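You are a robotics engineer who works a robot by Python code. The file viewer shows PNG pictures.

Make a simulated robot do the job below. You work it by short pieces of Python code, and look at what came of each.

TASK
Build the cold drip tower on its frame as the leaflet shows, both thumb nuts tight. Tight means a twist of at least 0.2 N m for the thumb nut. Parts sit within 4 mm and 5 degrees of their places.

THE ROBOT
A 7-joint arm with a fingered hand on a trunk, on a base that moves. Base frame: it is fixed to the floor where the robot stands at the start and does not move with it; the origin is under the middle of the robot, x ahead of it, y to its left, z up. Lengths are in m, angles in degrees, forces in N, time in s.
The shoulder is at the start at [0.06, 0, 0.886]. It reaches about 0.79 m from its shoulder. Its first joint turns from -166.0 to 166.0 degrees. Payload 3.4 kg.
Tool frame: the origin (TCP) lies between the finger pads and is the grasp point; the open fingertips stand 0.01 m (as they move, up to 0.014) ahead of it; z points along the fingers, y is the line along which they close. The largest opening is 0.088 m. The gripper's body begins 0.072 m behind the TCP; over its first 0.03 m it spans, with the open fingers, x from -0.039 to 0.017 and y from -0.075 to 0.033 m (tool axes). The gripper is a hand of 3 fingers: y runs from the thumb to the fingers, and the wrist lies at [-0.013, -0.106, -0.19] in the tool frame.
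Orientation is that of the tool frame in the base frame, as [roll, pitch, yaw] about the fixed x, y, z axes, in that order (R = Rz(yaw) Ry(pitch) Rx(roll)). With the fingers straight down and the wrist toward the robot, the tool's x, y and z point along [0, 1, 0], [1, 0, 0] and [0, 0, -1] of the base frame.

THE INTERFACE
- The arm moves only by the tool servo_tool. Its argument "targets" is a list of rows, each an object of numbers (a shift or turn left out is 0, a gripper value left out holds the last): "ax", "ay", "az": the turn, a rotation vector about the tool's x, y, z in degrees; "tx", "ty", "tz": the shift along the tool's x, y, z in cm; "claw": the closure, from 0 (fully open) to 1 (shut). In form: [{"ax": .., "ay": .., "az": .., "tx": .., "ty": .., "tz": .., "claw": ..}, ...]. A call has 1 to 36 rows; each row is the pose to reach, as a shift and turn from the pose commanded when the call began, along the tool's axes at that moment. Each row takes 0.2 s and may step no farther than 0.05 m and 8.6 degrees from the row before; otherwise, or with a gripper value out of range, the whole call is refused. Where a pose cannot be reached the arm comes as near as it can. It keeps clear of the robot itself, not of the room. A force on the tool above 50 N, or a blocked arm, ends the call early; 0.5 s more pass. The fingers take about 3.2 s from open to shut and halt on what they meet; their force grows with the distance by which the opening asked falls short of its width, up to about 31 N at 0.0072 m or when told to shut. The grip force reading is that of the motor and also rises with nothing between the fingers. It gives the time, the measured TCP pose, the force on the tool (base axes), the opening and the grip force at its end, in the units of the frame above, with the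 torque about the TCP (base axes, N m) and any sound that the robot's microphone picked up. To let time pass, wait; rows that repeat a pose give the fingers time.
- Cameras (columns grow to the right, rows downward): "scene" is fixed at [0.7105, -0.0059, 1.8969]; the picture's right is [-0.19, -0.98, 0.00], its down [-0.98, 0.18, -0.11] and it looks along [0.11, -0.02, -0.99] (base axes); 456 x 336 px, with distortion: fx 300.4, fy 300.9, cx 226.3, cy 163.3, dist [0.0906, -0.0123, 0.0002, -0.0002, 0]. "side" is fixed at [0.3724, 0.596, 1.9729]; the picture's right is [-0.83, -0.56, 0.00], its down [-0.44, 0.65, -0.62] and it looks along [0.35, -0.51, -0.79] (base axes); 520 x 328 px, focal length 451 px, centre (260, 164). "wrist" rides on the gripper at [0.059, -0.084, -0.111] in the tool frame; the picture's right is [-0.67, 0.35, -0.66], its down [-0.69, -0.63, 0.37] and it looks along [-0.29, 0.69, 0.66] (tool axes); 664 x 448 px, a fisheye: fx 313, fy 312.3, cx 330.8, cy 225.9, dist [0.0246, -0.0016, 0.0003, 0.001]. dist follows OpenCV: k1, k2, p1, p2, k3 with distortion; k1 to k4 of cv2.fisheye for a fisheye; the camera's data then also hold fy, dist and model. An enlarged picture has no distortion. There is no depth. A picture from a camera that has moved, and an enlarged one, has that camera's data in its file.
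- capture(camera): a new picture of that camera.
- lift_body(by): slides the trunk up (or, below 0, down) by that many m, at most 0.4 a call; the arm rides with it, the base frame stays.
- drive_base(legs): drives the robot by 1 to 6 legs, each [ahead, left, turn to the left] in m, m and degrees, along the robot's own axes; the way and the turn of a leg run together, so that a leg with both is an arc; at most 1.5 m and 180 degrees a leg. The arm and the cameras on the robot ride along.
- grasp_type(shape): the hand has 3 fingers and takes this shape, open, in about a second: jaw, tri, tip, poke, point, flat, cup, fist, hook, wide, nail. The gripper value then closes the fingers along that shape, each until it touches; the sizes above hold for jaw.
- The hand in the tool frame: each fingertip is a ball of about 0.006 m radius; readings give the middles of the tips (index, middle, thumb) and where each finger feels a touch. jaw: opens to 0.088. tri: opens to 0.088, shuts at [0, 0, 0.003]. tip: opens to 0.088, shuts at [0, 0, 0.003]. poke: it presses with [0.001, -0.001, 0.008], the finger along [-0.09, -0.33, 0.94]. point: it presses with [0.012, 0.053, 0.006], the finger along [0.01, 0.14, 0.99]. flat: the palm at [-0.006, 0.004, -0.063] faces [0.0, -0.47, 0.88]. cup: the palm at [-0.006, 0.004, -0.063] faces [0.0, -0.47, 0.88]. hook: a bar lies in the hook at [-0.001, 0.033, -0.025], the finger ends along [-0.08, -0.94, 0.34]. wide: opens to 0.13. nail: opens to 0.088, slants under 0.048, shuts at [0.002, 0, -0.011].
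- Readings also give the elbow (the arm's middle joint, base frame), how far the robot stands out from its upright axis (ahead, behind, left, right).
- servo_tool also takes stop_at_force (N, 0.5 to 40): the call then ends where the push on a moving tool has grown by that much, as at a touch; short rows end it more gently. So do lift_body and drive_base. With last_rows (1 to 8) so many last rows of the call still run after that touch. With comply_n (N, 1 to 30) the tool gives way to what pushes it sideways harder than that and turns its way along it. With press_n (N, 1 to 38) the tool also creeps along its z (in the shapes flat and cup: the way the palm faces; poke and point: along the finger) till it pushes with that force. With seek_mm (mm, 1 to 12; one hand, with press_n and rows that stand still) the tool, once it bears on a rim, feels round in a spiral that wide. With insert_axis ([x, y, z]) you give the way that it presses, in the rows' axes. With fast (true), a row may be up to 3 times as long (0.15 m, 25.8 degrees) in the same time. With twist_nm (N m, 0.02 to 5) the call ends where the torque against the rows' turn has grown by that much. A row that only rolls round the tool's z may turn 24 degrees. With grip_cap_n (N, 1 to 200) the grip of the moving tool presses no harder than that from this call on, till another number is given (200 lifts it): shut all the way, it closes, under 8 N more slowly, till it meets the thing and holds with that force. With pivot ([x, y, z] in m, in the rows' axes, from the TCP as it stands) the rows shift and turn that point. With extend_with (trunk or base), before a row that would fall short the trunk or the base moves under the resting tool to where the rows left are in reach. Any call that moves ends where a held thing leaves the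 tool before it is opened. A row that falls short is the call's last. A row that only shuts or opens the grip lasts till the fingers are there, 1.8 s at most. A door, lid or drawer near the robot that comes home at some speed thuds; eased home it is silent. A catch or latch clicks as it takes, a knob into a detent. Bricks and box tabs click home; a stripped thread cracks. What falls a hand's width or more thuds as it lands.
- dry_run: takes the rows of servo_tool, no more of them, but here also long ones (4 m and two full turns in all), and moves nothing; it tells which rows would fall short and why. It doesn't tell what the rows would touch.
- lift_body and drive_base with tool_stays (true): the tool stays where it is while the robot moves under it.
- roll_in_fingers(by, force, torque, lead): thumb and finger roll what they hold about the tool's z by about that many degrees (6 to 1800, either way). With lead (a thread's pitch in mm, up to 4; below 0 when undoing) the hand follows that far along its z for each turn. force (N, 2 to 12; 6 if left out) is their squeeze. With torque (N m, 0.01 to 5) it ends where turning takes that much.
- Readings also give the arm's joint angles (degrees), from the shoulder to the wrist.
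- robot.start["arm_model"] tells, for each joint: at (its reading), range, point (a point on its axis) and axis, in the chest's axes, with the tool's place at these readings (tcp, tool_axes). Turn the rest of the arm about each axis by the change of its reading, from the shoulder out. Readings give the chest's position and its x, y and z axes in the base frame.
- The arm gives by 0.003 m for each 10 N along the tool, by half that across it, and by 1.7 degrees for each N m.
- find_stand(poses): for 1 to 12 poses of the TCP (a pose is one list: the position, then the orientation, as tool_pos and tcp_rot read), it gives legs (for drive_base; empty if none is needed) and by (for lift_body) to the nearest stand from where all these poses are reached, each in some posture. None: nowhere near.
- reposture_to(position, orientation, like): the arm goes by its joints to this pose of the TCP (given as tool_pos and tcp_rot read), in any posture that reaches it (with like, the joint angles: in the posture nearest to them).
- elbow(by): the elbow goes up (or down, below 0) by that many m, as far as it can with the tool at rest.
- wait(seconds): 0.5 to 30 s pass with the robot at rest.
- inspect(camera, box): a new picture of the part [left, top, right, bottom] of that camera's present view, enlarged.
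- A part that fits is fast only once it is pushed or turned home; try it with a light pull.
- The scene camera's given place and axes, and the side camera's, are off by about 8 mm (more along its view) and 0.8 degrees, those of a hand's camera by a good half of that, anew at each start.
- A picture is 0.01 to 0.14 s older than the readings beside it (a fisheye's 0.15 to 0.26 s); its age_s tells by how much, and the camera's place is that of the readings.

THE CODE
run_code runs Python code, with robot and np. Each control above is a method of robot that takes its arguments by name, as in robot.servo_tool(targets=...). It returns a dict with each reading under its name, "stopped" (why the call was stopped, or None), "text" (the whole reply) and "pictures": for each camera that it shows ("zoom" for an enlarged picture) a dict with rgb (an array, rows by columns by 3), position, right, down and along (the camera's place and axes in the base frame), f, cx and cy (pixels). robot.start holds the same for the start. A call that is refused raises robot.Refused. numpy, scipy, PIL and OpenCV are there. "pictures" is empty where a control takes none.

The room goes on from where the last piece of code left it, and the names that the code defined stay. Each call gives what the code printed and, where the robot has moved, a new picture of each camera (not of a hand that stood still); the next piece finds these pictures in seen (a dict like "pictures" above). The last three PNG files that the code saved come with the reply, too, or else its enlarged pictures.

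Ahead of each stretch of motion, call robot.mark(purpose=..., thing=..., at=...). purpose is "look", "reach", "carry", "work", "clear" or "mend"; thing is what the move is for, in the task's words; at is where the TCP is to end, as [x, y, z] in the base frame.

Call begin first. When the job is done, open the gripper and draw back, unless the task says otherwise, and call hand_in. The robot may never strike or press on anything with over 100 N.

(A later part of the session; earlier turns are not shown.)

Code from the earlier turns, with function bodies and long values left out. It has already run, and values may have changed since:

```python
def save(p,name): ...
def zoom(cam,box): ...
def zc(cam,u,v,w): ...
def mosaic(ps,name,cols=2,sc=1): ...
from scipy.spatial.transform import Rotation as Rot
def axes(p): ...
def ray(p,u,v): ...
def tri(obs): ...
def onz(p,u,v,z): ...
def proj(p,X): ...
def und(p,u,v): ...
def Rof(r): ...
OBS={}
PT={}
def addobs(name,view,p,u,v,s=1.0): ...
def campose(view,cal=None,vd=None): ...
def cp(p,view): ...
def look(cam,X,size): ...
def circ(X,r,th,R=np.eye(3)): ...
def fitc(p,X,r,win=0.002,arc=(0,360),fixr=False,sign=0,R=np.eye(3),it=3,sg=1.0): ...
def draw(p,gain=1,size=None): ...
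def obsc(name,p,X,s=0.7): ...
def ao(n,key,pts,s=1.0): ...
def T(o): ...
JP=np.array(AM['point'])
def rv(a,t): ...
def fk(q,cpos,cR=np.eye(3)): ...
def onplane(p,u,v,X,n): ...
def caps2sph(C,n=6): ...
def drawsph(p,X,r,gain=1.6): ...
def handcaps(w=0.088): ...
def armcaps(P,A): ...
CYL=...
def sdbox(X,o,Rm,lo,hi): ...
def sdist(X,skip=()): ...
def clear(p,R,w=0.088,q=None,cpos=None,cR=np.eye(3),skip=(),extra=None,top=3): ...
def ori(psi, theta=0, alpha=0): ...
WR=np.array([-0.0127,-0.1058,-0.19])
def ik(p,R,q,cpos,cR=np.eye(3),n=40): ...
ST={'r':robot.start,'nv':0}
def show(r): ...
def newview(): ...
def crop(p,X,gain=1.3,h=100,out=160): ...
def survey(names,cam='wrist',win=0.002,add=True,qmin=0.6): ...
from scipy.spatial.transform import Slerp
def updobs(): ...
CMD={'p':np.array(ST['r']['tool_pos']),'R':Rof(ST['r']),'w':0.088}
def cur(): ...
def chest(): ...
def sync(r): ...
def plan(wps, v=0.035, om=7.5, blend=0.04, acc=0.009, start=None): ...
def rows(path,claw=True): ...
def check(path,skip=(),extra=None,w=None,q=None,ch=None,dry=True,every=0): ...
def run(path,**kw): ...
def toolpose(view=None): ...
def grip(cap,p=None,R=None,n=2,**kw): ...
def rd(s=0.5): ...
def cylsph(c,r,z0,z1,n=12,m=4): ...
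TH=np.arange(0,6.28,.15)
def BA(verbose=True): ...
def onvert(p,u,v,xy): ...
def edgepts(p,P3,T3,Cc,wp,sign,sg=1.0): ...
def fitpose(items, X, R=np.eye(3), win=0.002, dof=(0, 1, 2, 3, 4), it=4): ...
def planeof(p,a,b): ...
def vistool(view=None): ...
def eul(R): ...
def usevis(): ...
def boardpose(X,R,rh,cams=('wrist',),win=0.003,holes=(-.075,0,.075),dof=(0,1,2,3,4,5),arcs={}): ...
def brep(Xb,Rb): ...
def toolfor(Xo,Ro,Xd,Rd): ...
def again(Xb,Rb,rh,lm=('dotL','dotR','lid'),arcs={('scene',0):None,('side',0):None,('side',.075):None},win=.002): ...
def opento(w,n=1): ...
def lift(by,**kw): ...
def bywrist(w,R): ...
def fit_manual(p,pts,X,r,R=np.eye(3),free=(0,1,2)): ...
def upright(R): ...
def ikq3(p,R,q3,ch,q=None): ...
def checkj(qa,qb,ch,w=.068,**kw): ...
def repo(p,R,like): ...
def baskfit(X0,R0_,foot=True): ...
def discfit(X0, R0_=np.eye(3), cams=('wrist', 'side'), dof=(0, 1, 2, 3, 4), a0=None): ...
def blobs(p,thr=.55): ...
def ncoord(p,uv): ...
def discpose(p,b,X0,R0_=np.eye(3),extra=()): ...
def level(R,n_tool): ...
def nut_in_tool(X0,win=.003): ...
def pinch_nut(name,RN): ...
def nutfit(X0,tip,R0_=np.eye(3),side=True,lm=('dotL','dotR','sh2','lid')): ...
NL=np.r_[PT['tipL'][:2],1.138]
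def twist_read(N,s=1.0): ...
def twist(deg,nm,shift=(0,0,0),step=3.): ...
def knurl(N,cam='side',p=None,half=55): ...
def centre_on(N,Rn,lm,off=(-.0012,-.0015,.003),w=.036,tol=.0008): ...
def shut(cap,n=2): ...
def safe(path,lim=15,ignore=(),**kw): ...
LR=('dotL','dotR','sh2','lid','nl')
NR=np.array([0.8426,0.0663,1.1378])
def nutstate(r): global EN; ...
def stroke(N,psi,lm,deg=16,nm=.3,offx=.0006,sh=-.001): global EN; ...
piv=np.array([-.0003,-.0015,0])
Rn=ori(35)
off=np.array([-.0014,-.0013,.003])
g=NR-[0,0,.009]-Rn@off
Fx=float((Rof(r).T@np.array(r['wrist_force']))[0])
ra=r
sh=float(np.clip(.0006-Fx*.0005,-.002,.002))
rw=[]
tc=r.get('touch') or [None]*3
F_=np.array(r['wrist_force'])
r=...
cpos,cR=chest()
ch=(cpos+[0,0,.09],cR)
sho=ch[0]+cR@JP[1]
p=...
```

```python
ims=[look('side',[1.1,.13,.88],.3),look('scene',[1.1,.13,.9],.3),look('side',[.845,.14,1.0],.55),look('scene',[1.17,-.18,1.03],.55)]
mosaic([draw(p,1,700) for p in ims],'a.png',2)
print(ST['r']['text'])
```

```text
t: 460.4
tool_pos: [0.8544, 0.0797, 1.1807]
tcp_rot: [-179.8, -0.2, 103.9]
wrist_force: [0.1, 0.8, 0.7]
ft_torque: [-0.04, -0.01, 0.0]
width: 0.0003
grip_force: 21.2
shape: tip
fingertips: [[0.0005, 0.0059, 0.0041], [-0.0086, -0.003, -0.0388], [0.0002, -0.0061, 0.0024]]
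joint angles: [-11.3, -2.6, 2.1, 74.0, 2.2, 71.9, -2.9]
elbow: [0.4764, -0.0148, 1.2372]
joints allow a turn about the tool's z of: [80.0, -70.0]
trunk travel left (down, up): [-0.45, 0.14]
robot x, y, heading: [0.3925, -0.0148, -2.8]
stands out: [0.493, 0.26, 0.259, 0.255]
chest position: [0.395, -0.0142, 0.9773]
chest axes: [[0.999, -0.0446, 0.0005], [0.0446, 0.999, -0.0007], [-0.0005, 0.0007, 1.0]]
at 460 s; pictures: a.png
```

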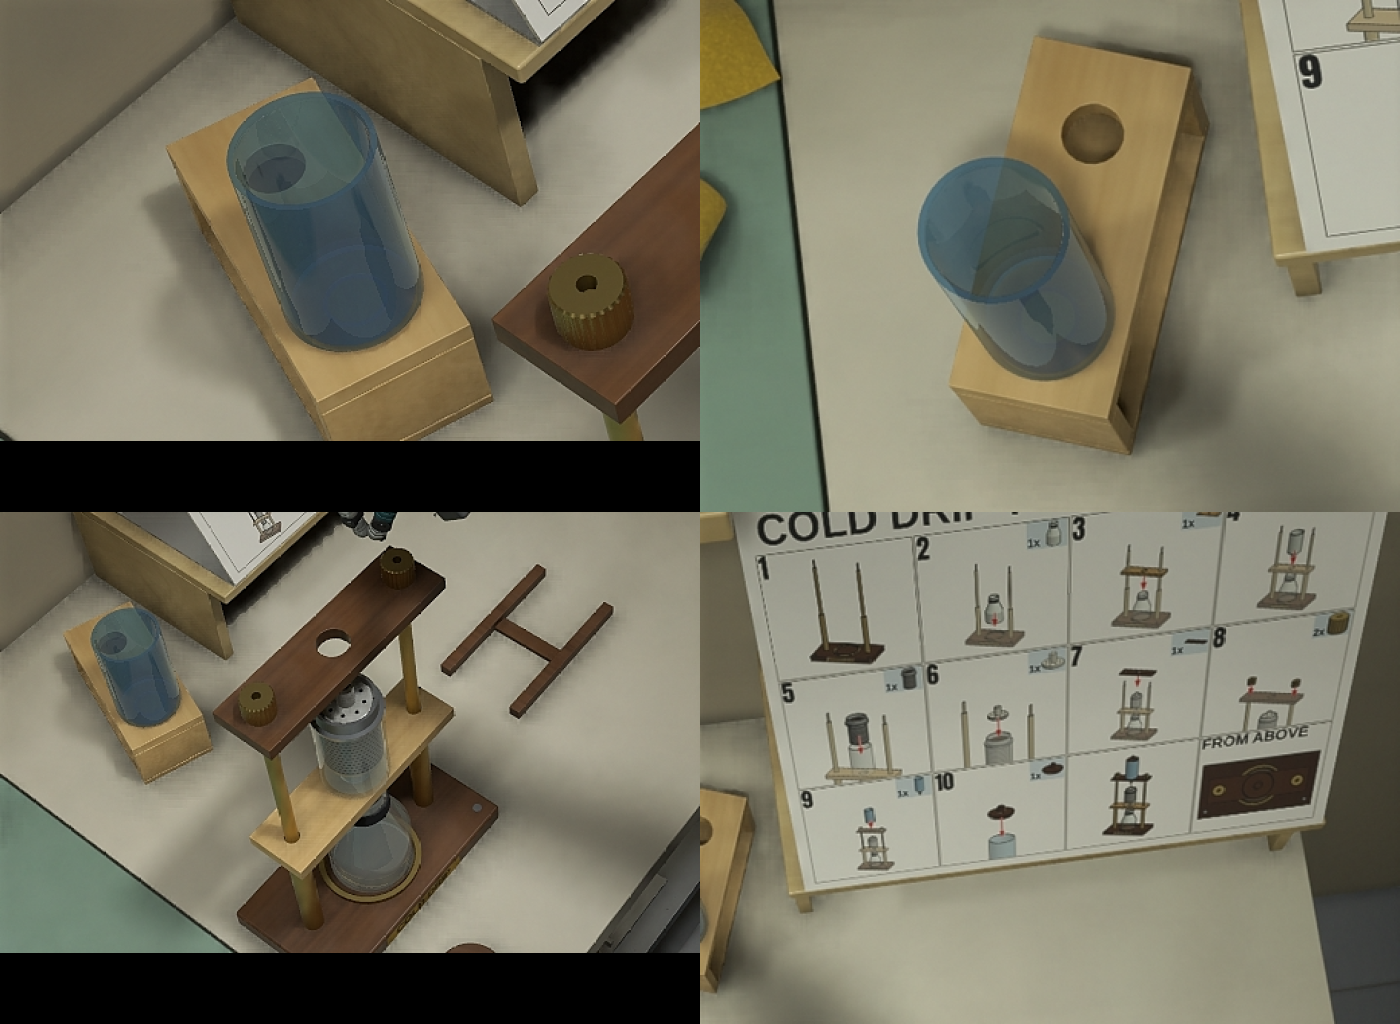

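```python
c0,cR0=chest();q0=np.array(ST['r']['joint angles'],float)
for dz,th,ps in [(.09,-46,5),(.11,-46,5),(.13,-44,5),(.11,-50,8)]:
    print('== dz',dz,th,ps)
    ch=(c0+[0,0,dz],cR0);Rg=ori(ps,th);pg=PT['blue']-[0,0,.014]-Rg@[-.001,-.0015,.003]
    sl=Slerp([0,1],Rot.from_matrix([CMD['R'],Rg]))
    st=(CMD['p']+[0,0,dz],CMD['R'],.088)
    path=plan([([.95,.03,1.2],sl(.4).as_matrix(),.085),([1.04,.08,1.1],sl(.8).as_matrix(),.08),(pg+[-.008,-.008,.075],Rg,.078),(pg+[0,0,.04],Rg,.078),(pg,Rg,.078)],start=st)
    q1=check(path,q=q0,ch=ch,dry=False,skip=('blue',))
    Xb=np.vstack([cylsph(PT['blue'],.03,.838,.946)[0],cylsph(PT['blue'],.0115,.80,.838)[0]]);ex=((Xb-pg)@Rg,np.zeros(len(Xb)))
    for yaw in (0,20,40):
        D=Rot.from_euler('z',yaw,degrees=True).as_matrix();Xd=np.array([.8458,.1413,1.118+.107]);pd=Xd+D@(pg-PT['blue']);Rd=D@Rg
        s2=Slerp([0,1],Rot.from_matrix([Rg,Rd]))
        path=plan([(pg+[0,0,.07],Rg,None),([1.0,.13,1.16],s2(.2).as_matrix(),None),([.95,.135,1.275],s2(.5).as_matrix(),None),(pd+[0,0,.06],Rd,None),(pd,Rd,None)],start=(pg,Rg,0.))
        print(yaw,end=' ');check(path,q=q1,ch=ch,dry=False,skip=('blue',),w=.058,extra=ex)
        print('    wrist',(pd+Rd@[-.013,-.106,-.19]).round(3))
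```

```text
== dz 0.09 -46 5
rows 18 ikerr 0.0 qend [  0.  65.   8.  48.  57.  41. -27.] [(17.3, 'leaf', 'palm2', 17), (21.0, 'shelf2', 'fore1', 15), (29.5, 'nutR', 'fore1', 14), (37.4, 'postR', 'fore1', 15), (72.7, 'stand', 'palm2', 17)]
0 rows 20 ikerr 0.0 qend [ -2. -10.   1. 105.  51.  53.  -9.] [(-1.9, 'shelf2', 'held', 18), (15.6, 'knob', 'held', 19), (18.6, 'leaf', 'palm2', 0), (24.3, 'table', 'held', 0), (29.8, 'nutR', 'fore1', 1)]
    wrist [ 0.755 -0.014  1.336]
20 rows 20 ikerr 0.0 qend [  5.   3.   5.  92.  56.  72. -23.] [(-1.9, 'shelf2', 'held', 18), (15.6, 'knob', 'held', 19), (18.6, 'leaf', 'palm2', 0), (24.3, 'table', 'held', 0), (29.8, 'nutR', 'fore1', 1)]
    wrist [ 0.813 -0.036  1.336]
40 rows 20 ikerr 0.0 qend [  8.  17.  10.  74.  53.  89. -30.] [(-1.9, 'shelf2', 'held', 18), (15.6, 'knob', 'held', 19), (18.6, 'leaf', 'palm2', 0), (24.4, 'table', 'held', 0), (29.8, 'nutR', 'fore1', 1)]
    wrist [ 0.876 -0.037  1.336]
== dz 0.11 -46 5
rows 19 ikerr 0.0 qend [  0.  67.   8.  48.  58.  40. -30.] [(17.3, 'leaf', 'palm2', 18), (21.8, 'shelf2', 'fore1', 16), (30.5, 'nutR', 'fore1', 15), (38.1, 'postR', 'fore1', 16), (72.7, 'stand', 'palm2', 18)]
0 rows 20 ikerr 0.0 qend [ -2. -10.   1. 109.  53.  51. -12.] [(-1.9, 'shelf2', 'held', 18), (15.6, 'knob', 'held', 19), (18.6, 'leaf', 'palm2', 0), (24.3, 'table', 'held', 0), (30.3, 'nutR', 'fore1', 1)]
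    wrist [ 0.755 -0.014  1.336]
20 rows 20 ikerr 0.0 qend [  5.   3.   5.  95.  57.  70. -27.] [(-1.9, 'shelf2', 'held', 18), (15.6, 'knob', 'held', 19), (18.6, 'leaf', 'palm2', 0), (24.3, 'table', 'held', 0), (30.3, 'nutR', 'fore1', 1)]
    wrist [ 0.813 -0.036  1.336]
40 rows 20 ikerr 0.0 qend [  8.  17.  10.  78.  54.  87. -34.] [(-1.9, 'shelf2', 'held', 18), (15.6, 'knob', 'held', 19), (18.6, 'leaf', 'palm2', 0), (24.4, 'table', 'held', 0), (30.3, 'nutR', 'fore1', 1)]
    wrist [ 0.876 -0.037  1.336]
== dz 0.13 -44 5
rows 19 ikerr 0.0 qend [ -0.  69.   8.  47.  58.  38. -31.] [(19.0, 'shelf2', 'fore1', 17), (19.9, 'leaf', 'palm2', 18), (27.8, 'nutR', 'fore1', 17), (35.5, 'postR', 'fore1', 18), (75.7, 'stand', 'palm2', 18)]
0 rows 20 ikerr 0.0 qend [ -3. -10.   1. 112.  53.  48. -14.] [(-1.9, 'shelf2', 'held', 18), (15.6, 'knob', 'held', 19), (20.9, 'leaf', 'palm2', 0), (24.3, 'table', 'held', 0), (27.8, 'nutR', 'fore1', 0)]
    wrist [ 0.754 -0.01   1.341]
20 rows 20 ikerr 0.0 qend [  5.   2.   5.  99.  56.  67. -29.] [(-1.9, 'shelf2', 'held', 18), (15.6, 'knob', 'held', 19), (20.9, 'leaf', 'palm2', 0), (24.3, 'table', 'held', 0), (27.8, 'nutR', 'fore1', 0)]
    wrist [ 0.811 -0.032  1.341]
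40 rows 20 ikerr 0.0 qend [  7.  16.  10.  81.  53.  84. -37.] [(-1.9, 'shelf2', 'held', 18), (15.6, 'knob', 'held', 19), (20.9, 'leaf', 'palm2', 0), (24.4, 'table', 'held', 0), (27.8, 'nutR', 'fore1', 0)]
    wrist [ 0.873 -0.033  1.341]
== dz 0.11 -50 8
rows 19 ikerr 0.0 qend [  1.  73.   7.  40.  61.  47. -29.] [(9.7, 'leaf', 'palm2', 18), (29.0, 'shelf2', 'fore2', 18), (37.1, 'nutR', 'fore2', 16), (44.3, 'postR', 'fore2', 17), (66.9, 'stand', 'palm2', 18)]
0 rows 20 ikerr 0.0 qend [  2.  -8.   3. 109.  60.  55. -18.] [(-1.9, 'shelf2', 'held', 18), (11.2, 'leaf', 'palm2', 0), (15.6, 'knob', 'held', 19), (24.3, 'table', 'held', 0), (30.8, 'bask2', 'held', 19)]
    wrist [ 0.764 -0.027  1.326]
20 rows 20 ikerr 0.0 qend [  8.   6.   6.  94.  60.  74. -29.] [(-1.9, 'shelf2', 'held', 18), (11.2, 'leaf', 'palm2', 0), (15.6, 'knob', 'held', 19), (24.3, 'table', 'held', 0), (30.8, 'bask2', 'held', 19)]
    wrist [ 0.827 -0.045  1.326]
40 rows 20 ikerr 0.0 qend [  8.  21.  11.  74.  55.  91. -33.] [(-1.9, 'shelf2', 'held', 18), (11.2, 'leaf', 'palm2', 0), (15.6, 'knob', 'held', 19), (24.4, 'table', 'held', 0), (30.8, 'bask2', 'held', 19)]
    wrist [ 0.891 -0.04   1.326]
at 460 s; pictures: none, as the robot has not moved
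```

```python
Rg=ori(5,-46);pg=PT['blue']-[0,0,.014]-Rg@[-.001,-.0015,.003]
robot.mark(purpose='reach',thing='blue water tank',at=[float(x) for x in pg])
lift(.09)
r=robot.grasp_type(shape='jaw');sync(r);CMD['w']=.088
sl=Slerp([0,1],Rot.from_matrix([CMD['R'],Rg]))
path=plan([([.95,.04,1.2],sl(.4).as_matrix(),.086),([1.04,.085,1.1],sl(.8).as_matrix(),.082),(pg+[-.008,-.008,.075],Rg,.078),(pg+[0,0,.04],Rg,.078)])
if safe(path,15,ignore=('blue',)):
    print(robot.dry_run(targets=rows(path))['text'][:200])
    run(path,grip_cap_n=9)
```

```text
stop None | t 462.1 pos [0.854, 0.0811, 1.269] rot [-179.8, -0.2, 103.9] F [0.8, -0.6, -0.2] M [-0.02, -0.04, 0.01] w 0.0024 g 2.9 q [-10.5, -2.6, 2.8, 74.1, 2.2, 71.7, -2.9] chz 1.0684
stop None | t 463.0 pos [0.854, 0.0812, 1.2693] rot [-179.8, -0.2, 103.9] F [0.4, -0.1, -0.4] M [0.01, 0.0, -0.02] w 0.0811 g 0.1 q [-10.5, -2.5, 2.9, 74.0, 2.2, 71.8, -2.9] chz 1.0683
rows 17 ikerr 0.0 qend [  0.  62.   7.  47.  53.  44. -21.] [(19.7, 'blue', 'm1', 16), (23.6, 'shelf2', 'fore1', 16), (28.7, 'leaf', 'palm2', 16), (30.5, 'nutR', 'fore1', 16), (38.7, 'postR', 'fore1', 16)]
every row is in reach
fingertips at the last pose, as now bent (base frame): [[1.143, 0.15, 0.977], [1.144, 0.141, 0.966], [1.047, 0.136, 0.975]]
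stop None | t 467.3 pos [1.0982, 0.1379, 0.9738] rot [179.9, -46.1, 95.0] F [-0.3, -0.3, 0.4] M [-0.02, -0.03, -0.02] w 0.0784 g 0.1 q [1.4, 61.4, 9.1, 47.5, 51.8, 43.3, -21.4] chz 1.0677
    {"joints allow a turn about the tool's z of": [40.0, -30.0]}
    err mm [ 0.7 -3.5 -0.7] deg [ 0.11 -0.06 -0.07]
at 467 s; pictures: scene, wrist, side
```

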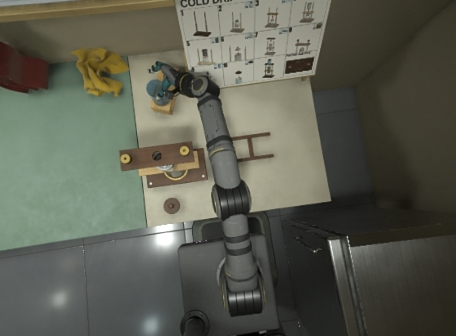

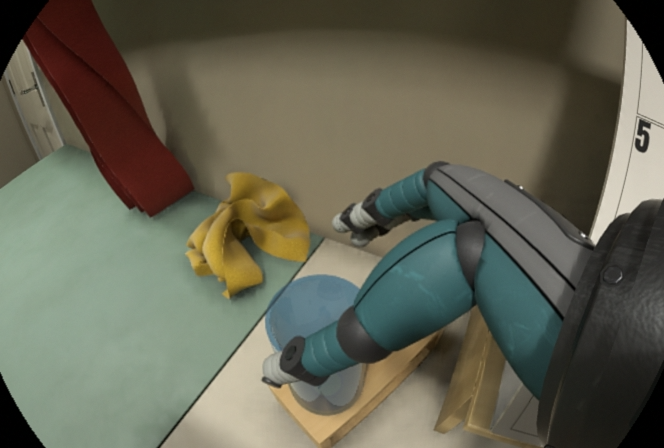

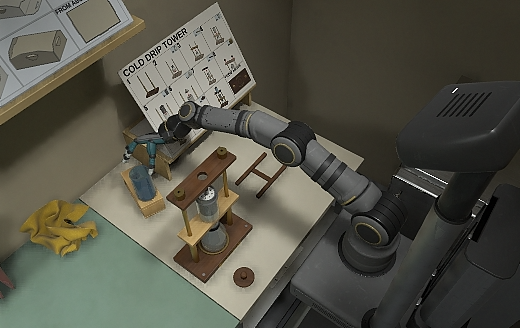

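```python
newview()
p=look('wrist',PT['blue'],.11)
X,r_,q_=fitc(p,PT['blue'],.0296,.004,arc=(-10,170),sign=0);print(X,r_,q_)
p2=look('side',PT['blue']+[0,-.03,0],.3);p3=look('scene',PT['blue']+[-.08,-.07,.1],.4)
p4=look('wrist',PT['blue']-[0,0,.06],.2)
p4['ov']=[circ(X,r_,TH),circ(X-[0,0,.107],r_,TH)]
mosaic([draw(p,1.2,700),draw(p4,1.2,700),draw(p2,1.2,700),draw(p3,1.2,700)],'a.png',2)
print(cur()[0],vistool()[0])
```

```text
[1.0963 0.1415 0.9457] 0.0294723094246057 0.84
[1.0982 0.1379 0.9738] [1.0983 0.1377 0.9727]
at 467 s; pictures: a.png
```

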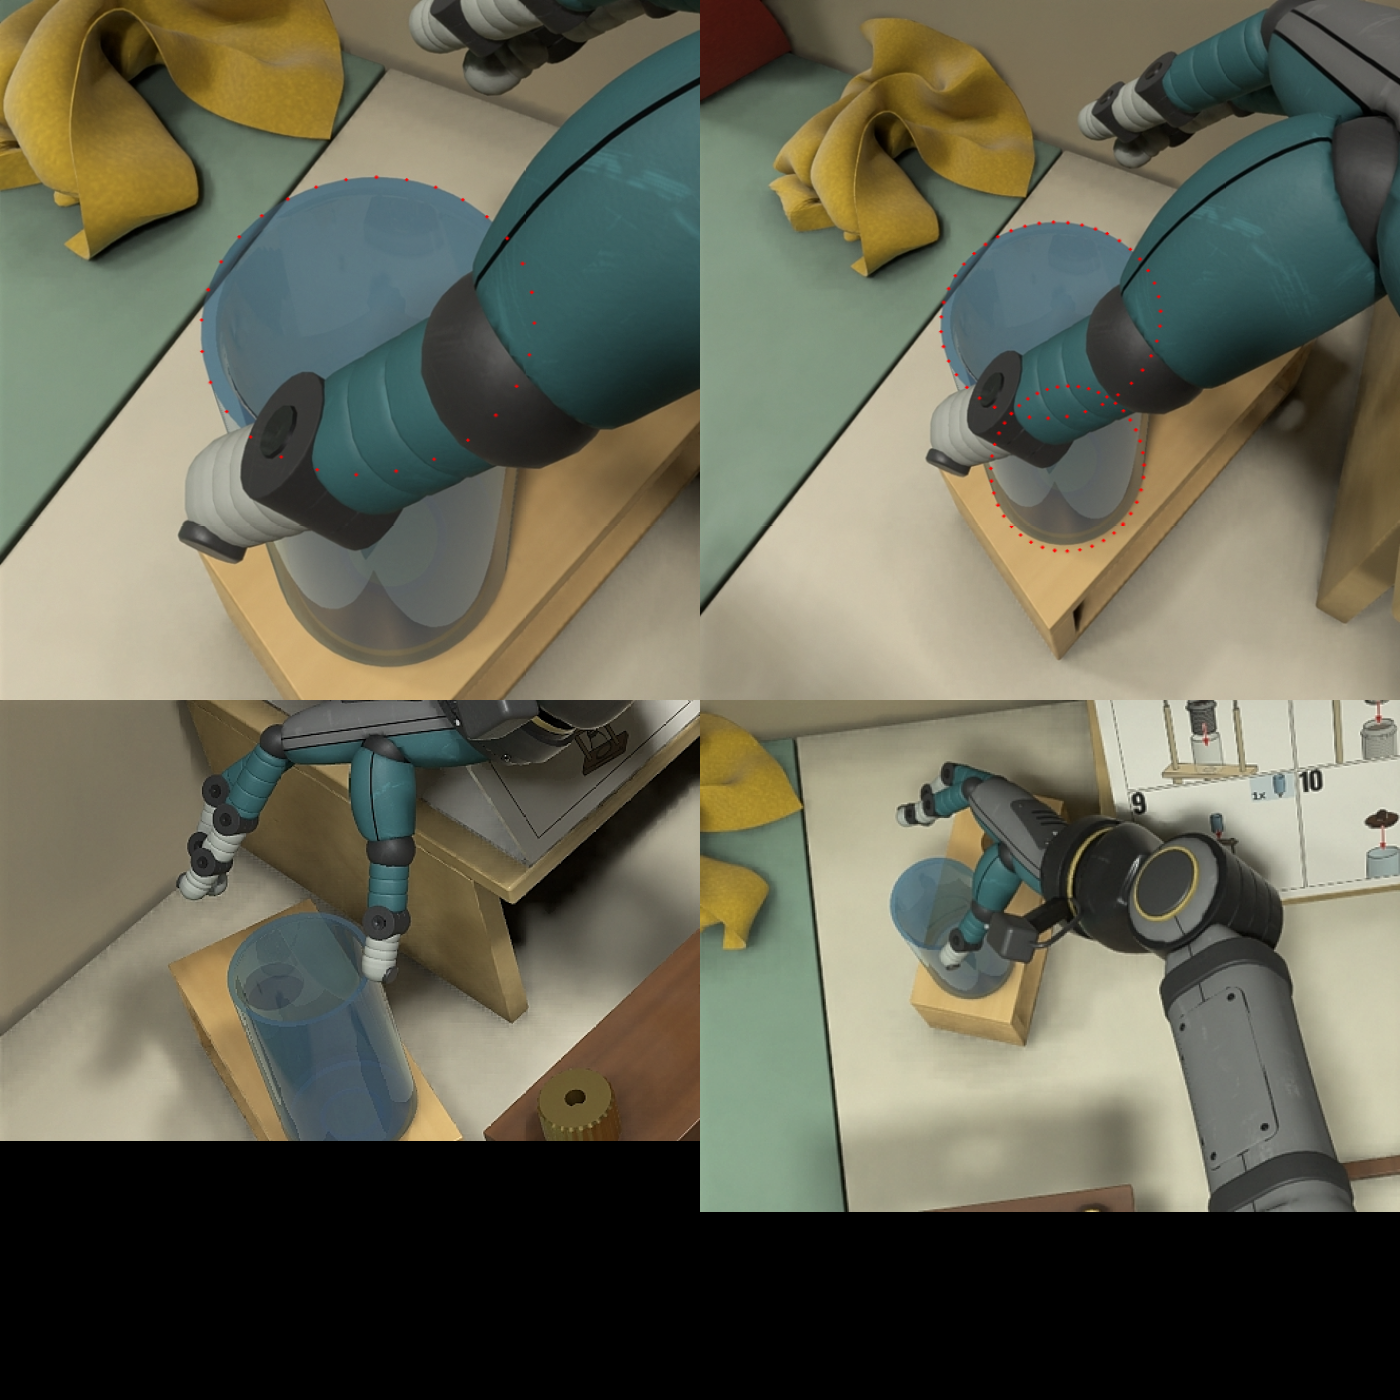

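```python
usevis();Xb0=X.copy()
pg=Xb0-[0,0,.015]-Rg@[-.001,-.0015,.003]+[0,.0005,0]
path=plan([(pg,Rg,.074,.015)])
if safe(path,12,ignore=('blue',)):
    run(path,stop_at_force=5)
newview()
p=look('wrist',PT['blue'],.11)
X,r_,q_=fitc(p,Xb0,.0295,.004,arc=(30,200),sign=0);print(X,r_,q_)
pv,Rv=vistool();print('rim centre in tool',(X-pv)@Rv,'axis pt',(X-[0,0,.015]-pv)@Rv, ST['r']['fingertips'])
p2=look('side',PT['blue']+[0,-.03,0],.25);p3=look('scene',PT['blue'],.15)
p4=look('side',[.88,.03,1.12],.35)
mosaic([draw(p,1.2,700),draw(p3,1.2,700),draw(p2,1.2,700),draw(p4,1.2,700)],'a.png',2)
```

```text
vis tool [1.0983 0.1377 0.9727] [179.93 -46.12  94.96]
rows 5 ikerr 0.0 qend [  2.  65.  11.  49.  54.  40. -27.] [(1.2, 'blue', 't2', 4), (16.2, 'leaf', 'palm2', 4), (24.9, 'shelf2', 'fore1', 3), (34.6, 'nutR', 'fore1', 2), (42.0, 'postR', 'fore1', 2)]
stop None | t 469.6 pos [1.0954, 0.1437, 0.9359] rot [179.9, -46.1, 94.9] F [0.2, 0.3, 1.3] M [0.0, -0.01, -0.03] w 0.0752 g 0.0 q [2.0, 64.7, 11.3, 48.9, 53.2, 40.0, -26.2] chz 1.0677
    {"joints allow a turn about the tool's z of": [40.0, -30.0]}
    err mm [-2.5  3.   2.4] deg [ 0.11 -0.06 -0.17]
[1.0966 0.1416 0.9457] 0.029919249655444475 0.72
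rim centre in tool [ 0.006   0.0006 -0.0056] axis pt [-0.0048  0.0006  0.0048] [[0.0053, 0.0436, 0.004], [-0.009, 0.0426, 0.003], [0.0001, -0.0442, 0.0032]]
at 470 s; pictures: scene, wrist, side, a.png
```

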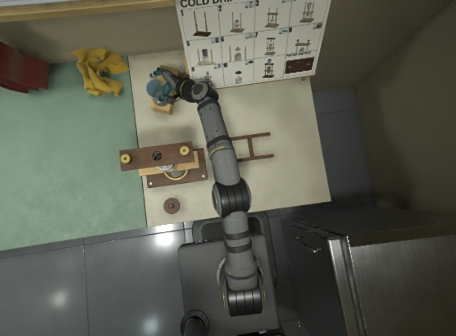

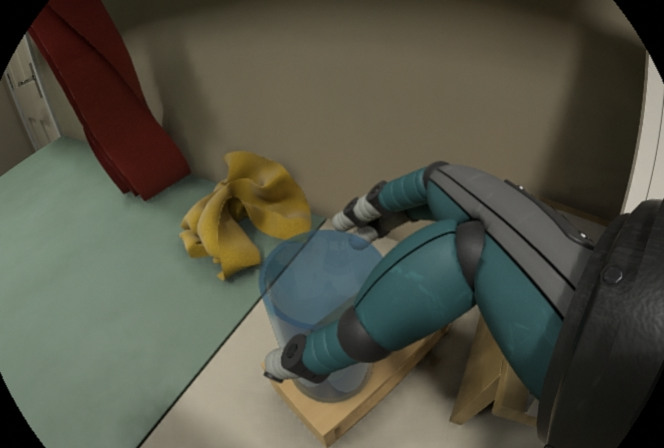

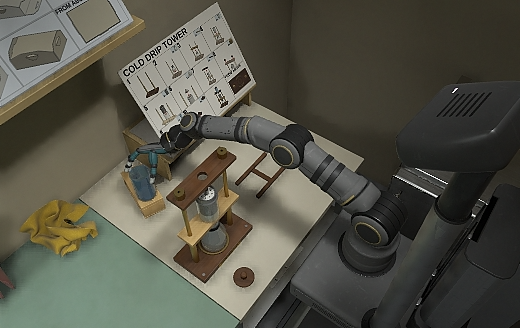

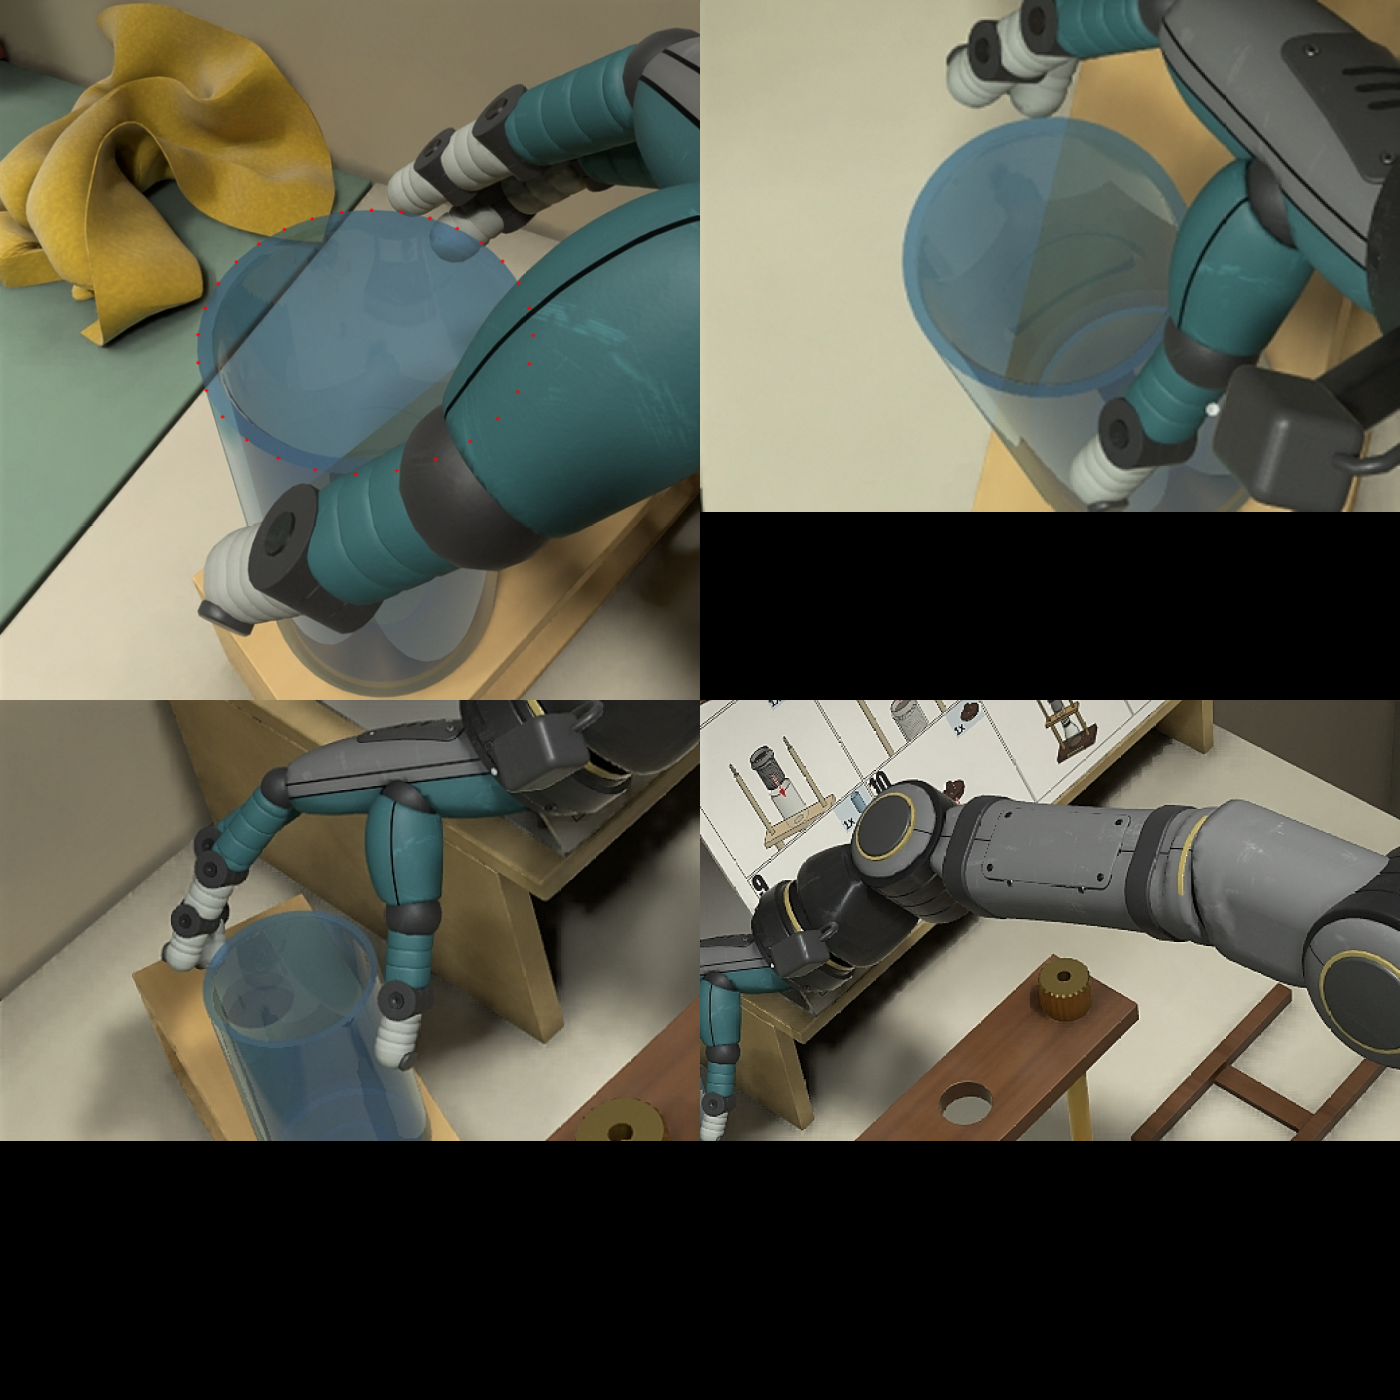

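```python
CMD['p'],CMD['R']=cur()
pp=CMD['p']+[.0016,-.0011,-.0005]
r=run([(pp,CMD['R'],.074),(pp,CMD['R'],0.0)],grip_cap_n=10);print(r['text'])
newview()
p=look('wrist',PT['blue'],.11)
X,r_,q_=fitc(p,Xb0,.0297,.004,arc=(30,200),sign=0);print(X,r_,q_)
pv,Rv=vistool();print('rim centre in tool',(X-pv)@Rv,'axis pt',(X-[0,0,.015]-pv)@Rv, ST['r']['fingertips'])
p2=look('side',PT['blue']+[0,0,-.04],.22);p3=look('scene',PT['blue']-[0,0,.03],.17)
p4=look('wrist',PT['blue']-[0,0,.06],.2)
mosaic([draw(p,1.2,700),draw(p4,1.2,700),draw(p2,1.2,700),draw(p3,1.2,700)],'a.png',2)
```

```text
stop None | t 471.7 pos [1.0986, 0.1422, 0.936] rot [179.9, -46.1, 95.0] F [-0.6, 0.5, -0.5] M [0.01, 0.04, -0.04] w 0.0546 g 9.9 q [1.8, 65.5, 11.0, 47.5, 53.0, 40.5, -25.6] chz 1.0677
    {'touch': [[0.0055, 0.0252, 0.0037], [-0.0086, 0.0256, 0.004], [0.0, -0.0338, 0.0032]], "joints allow a turn about the tool's z of": [40.0, -30.0]}
    err mm [ 1.6 -0.4  0.6] deg [-0.  -0.   0.1]
t: 471.7
tool_pos: [1.0986, 0.1422, 0.936]
tcp_rot: [179.9, -46.1, 95.0]
wrist_force: [-0.6, 0.5, -0.5]
ft_torque: [0.01, 0.04, -0.04]
width: 0.0546
grip_force: 9.9
shape: jaw
fingertips: [[0.0055, 0.029, 0.0027], [-0.0092, 0.0294, 0.0027], [0.0001, -0.0374, 0.0036]]
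touch: [[0.0055, 0.0252, 0.0037], [-0.0086, 0.0256, 0.004], [0.0, -0.0338, 0.0032]]
joint angles: [1.8, 65.5, 11.0, 47.5, 53.0, 40.5, -25.6]
elbow: [0.7058, -0.0284, 1.1456]
joints allow a turn about the tool's z of: [40.0, -30.0]
trunk travel left (down, up): [-0.54, 0.05]
robot x, y, heading: [0.3925, -0.0148, -2.8]
stands out: [0.757, 0.26, 0.259, 0.255]
chest position: [0.3959, -0.0139, 1.0677]
chest axes: [[0.999, -0.0446, -0.0003], [0.0446, 0.999, -0.0006], [0.0003, 0.0006, 1.0]]
[1.0953 0.1398 0.9457] 0.029967255141790397 0.67
rim centre in tool [ 0.0077 -0.0031 -0.0073] axis pt [-0.0031 -0.0031  0.0032] [[0.0055, 0.029, 0.0027], [-0.0092, 0.0294, 0.0027], [0.0001, -0.0374, 0.0036]]
at 472 s; pictures: scene, wrist, side, a.png
```

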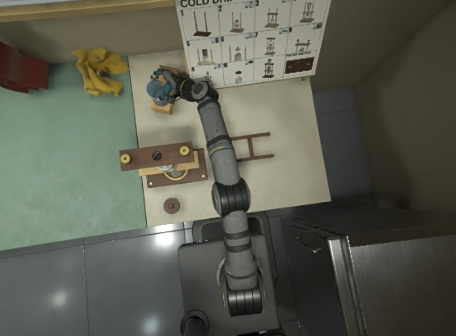

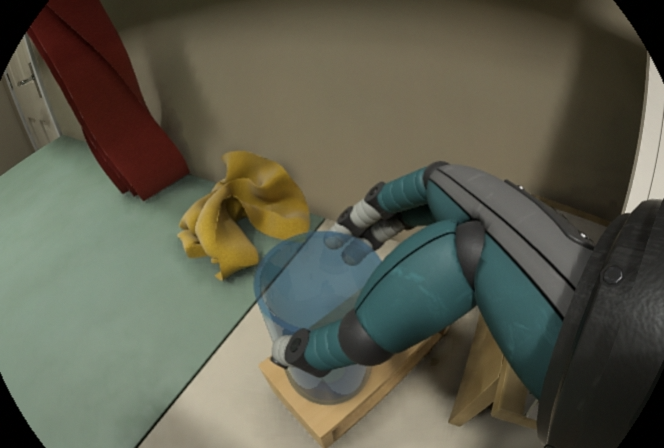

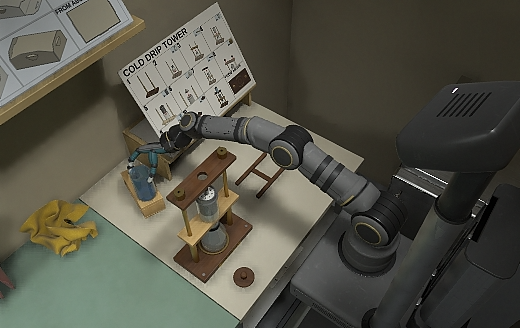

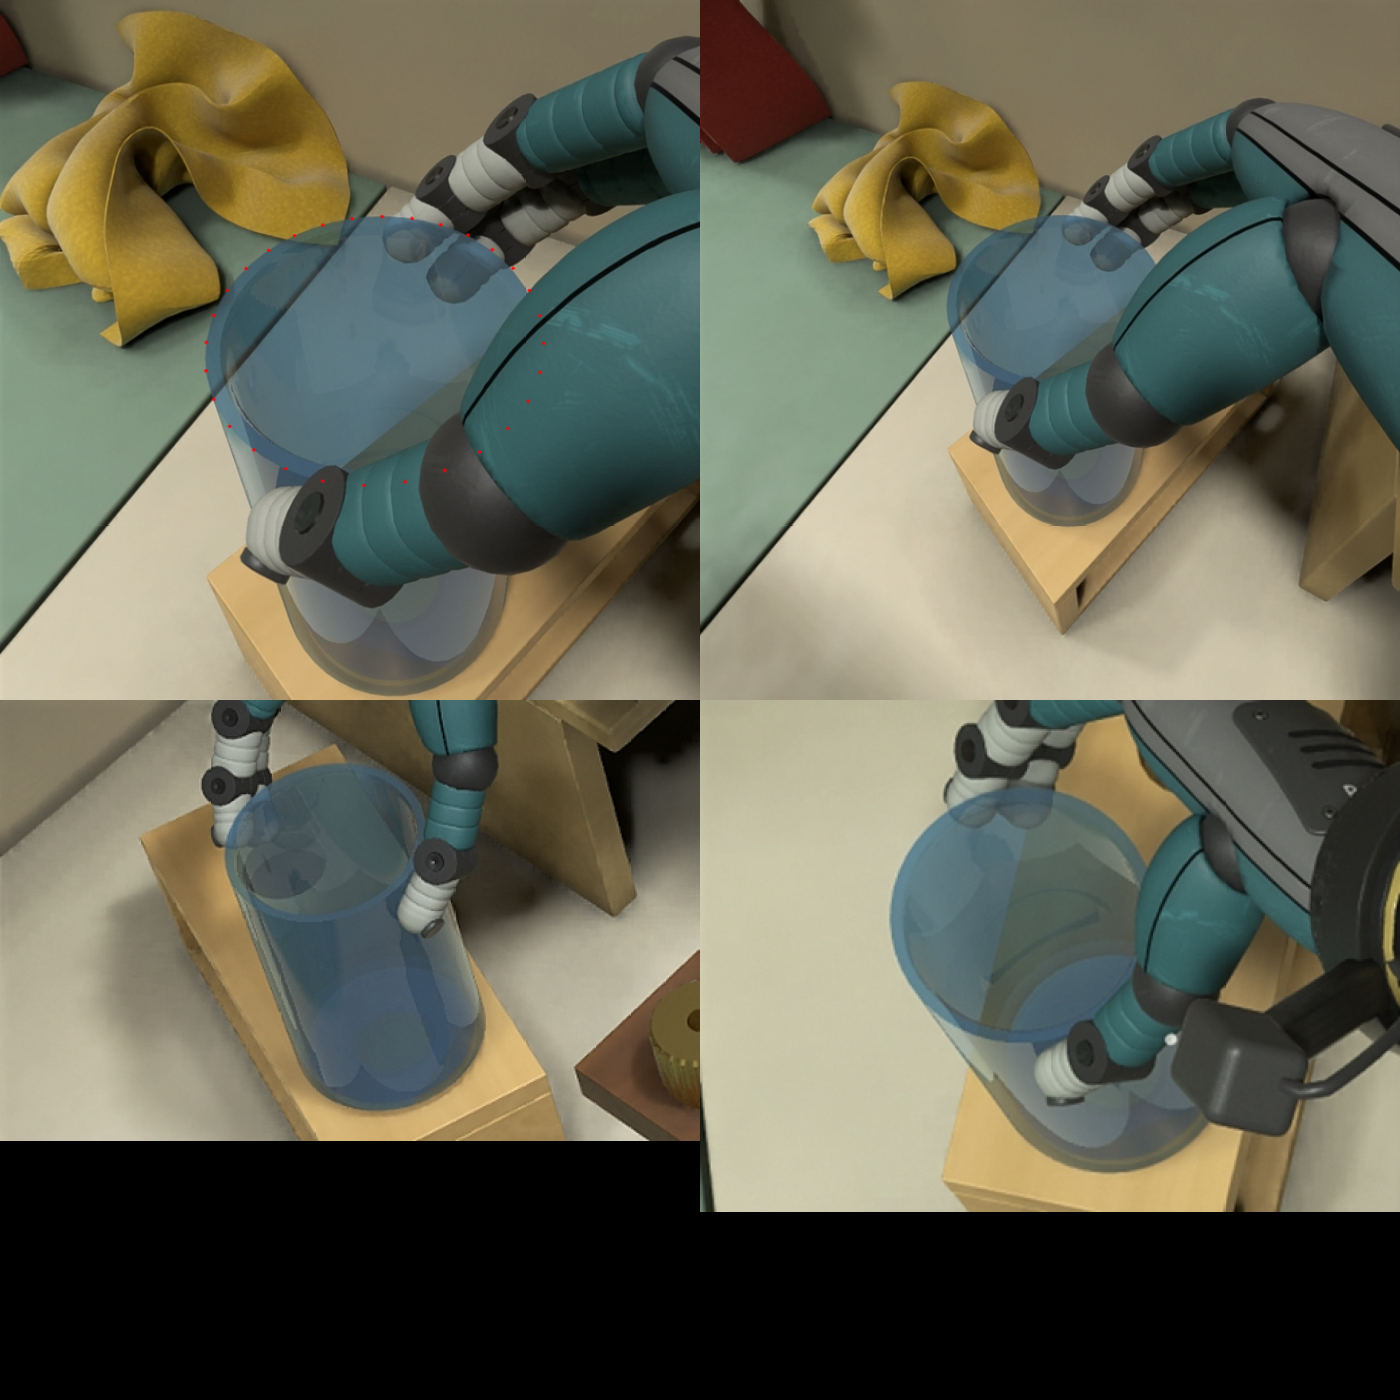

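```python
Xb1=X.copy();BT=(Xb1-pv)@Rv;BAx=Rv.T@np.array([0,0,1.])
CYL.pop('blue',None)
D=Rot.from_euler('z',20,degrees=True).as_matrix();Xd=np.array([.8458,.1413,1.118+.105]);pd=Xd+D@(pv-Xb1);Rd=D@Rv
robot.mark(purpose='carry',thing='blue water tank',at=[float(x) for x in pd])
CMD['p'],CMD['R']=cur()
path=plan([(CMD['p']+[0,0,.062],None,0.,.015)])
r=run(path,stop_at_force=8);print(r['fingertips'])
newview();pv,Rv=vistool();Xh=pv+Rv@BT
p=look('wrist',Xh-[0,0,.04],.16);p['ov']=[circ(Xh,.0297,TH),circ(Xh-[0,0,.104],.0297,TH)]
p2=look('side',Xh+[0,0,-.07],.25);p3=look('scene',Xh-[0,0,.06],.17)
mosaic([draw(p,1.2,700),draw(p3,1.2,700),draw(p2,1.2,700)],'a.png',2)
```

```text
stop None | t 474.8 pos [1.097, 0.1412, 0.9966] rot [179.9, -46.1, 94.9] F [0.0, -0.2, -1.4] M [-0.03, -0.01, -0.01] w 0.0543 g 10.2 q [0.7, 59.7, 8.5, 46.1, 50.0, 45.0, -17.6] chz 1.0676
    {'touch': [[0.0038, 0.025, 0.003], [-0.009, 0.0244, 0.0037], [0.001, -0.033, 0.0029]], "joints allow a turn about the tool's z of": [40.0, -30.0]}
    err mm [-1.6 -1.  -1.4] deg [-0.   0.  -0.1]
[[0.005, 0.0275, 0.0033], [-0.0105, 0.0292, 0.0029], [0.0001, -0.0374, 0.0036]]
at 475 s; pictures: scene, wrist, side, a.png
```

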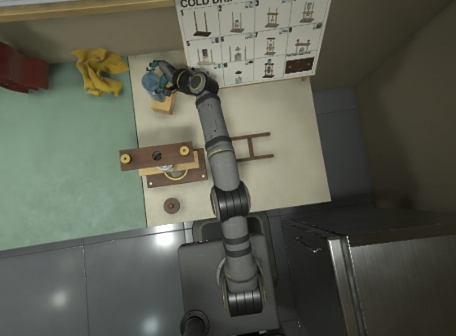

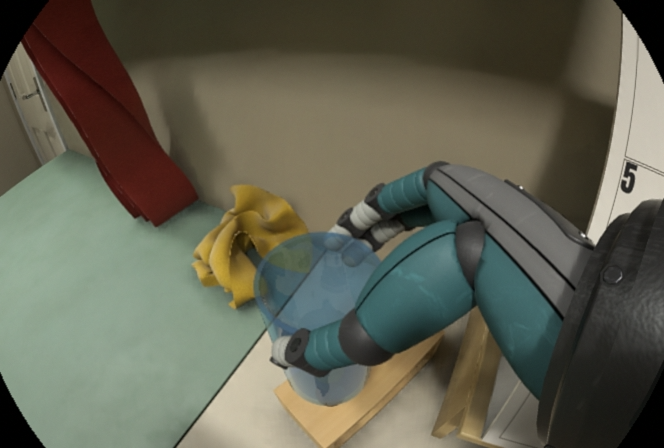

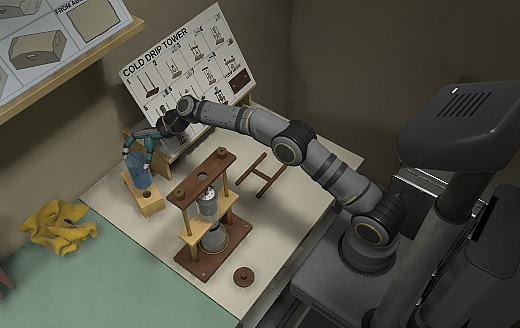

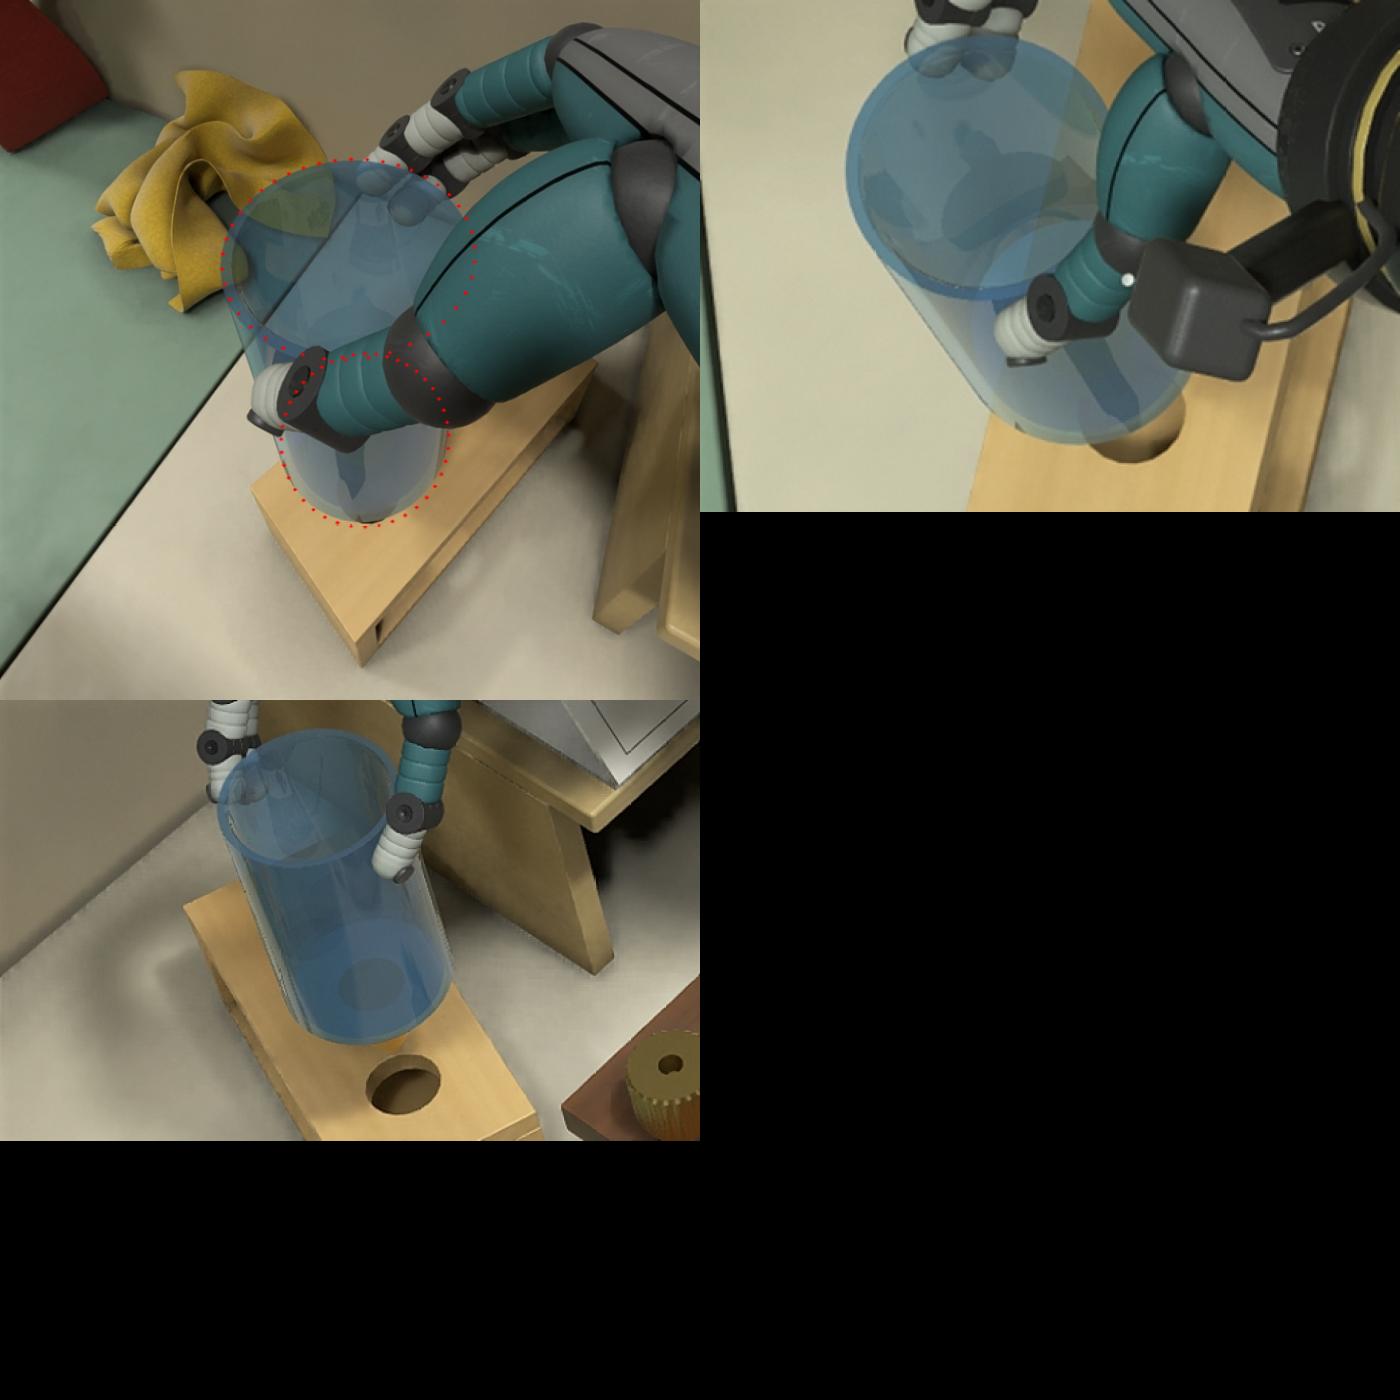

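```python
Xb=np.vstack([cylsph(Xh,.03,Xh[2]-.107,Xh[2])[0],cylsph(Xh,.0115,Xh[2]-.147,Xh[2]-.107)[0]]);ex=((Xb-pv)@Rv,np.zeros(len(Xb)))
s2=Slerp([0,1],Rot.from_matrix([CMD['R'],Rd]))
path=plan([([1.07,.139,1.07],s2(.08).as_matrix(),None,.028),([.96,.138,1.30],s2(.6).as_matrix(),None,.028),(pd+[0,0,.062],Rd,None,.025)],blend=.06,acc=.006)
print(pd)
if safe(path,15,w=.058,extra=ex):
    t=robot.dry_run(targets=rows(path))['text'];print(t[:100])
    if t.startswith('every'): r=run(path);print(r['fingertips'])
```

```text
[0.8487 0.1425 1.2124]
rows 22 ikerr 0.0 qend [  8.   4.   9.  79.  53.  78. -13.] [(20.2, 'shelf2', 'held', 21), (35.5, 'nutR', 'fore1', 0), (35.9, 'leaf', 'palm2', 0), (44.7, 'postR', 'fore1', 0), (51.8, 'nutL', 'held', 21)]
every row is in reach
fingertips at the last pose, as now bent (base frame): [[0.873, 0.16, 1.277], 
stop None | t 479.6 pos [0.8491, 0.1442, 1.275] rot [180.0, -46.0, 114.9] F [1.3, -0.5, -1.5] M [0.0, -0.03, 0.0] w 0.0542 g 10.2 q [6.0, 5.0, 6.6, 77.5, 52.6, 78.3, -12.9] chz 1.066
    {'touch': [[0.0037, 0.0247, 0.0029], [-0.0085, 0.0254, 0.004], [0.0007, -0.0337, 0.0031]], "joints allow a turn about the tool's z of": [70.0, -90.0]}
    err mm [0.4 1.7 0.6] deg [0.01 0.03 0.1 ]
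[[0.005, 0.0275, 0.0033], [-0.0094, 0.0287, 0.0032], [0.0001, -0.0374, 0.0036]]
at 480 s; pictures: scene, wrist, side
```

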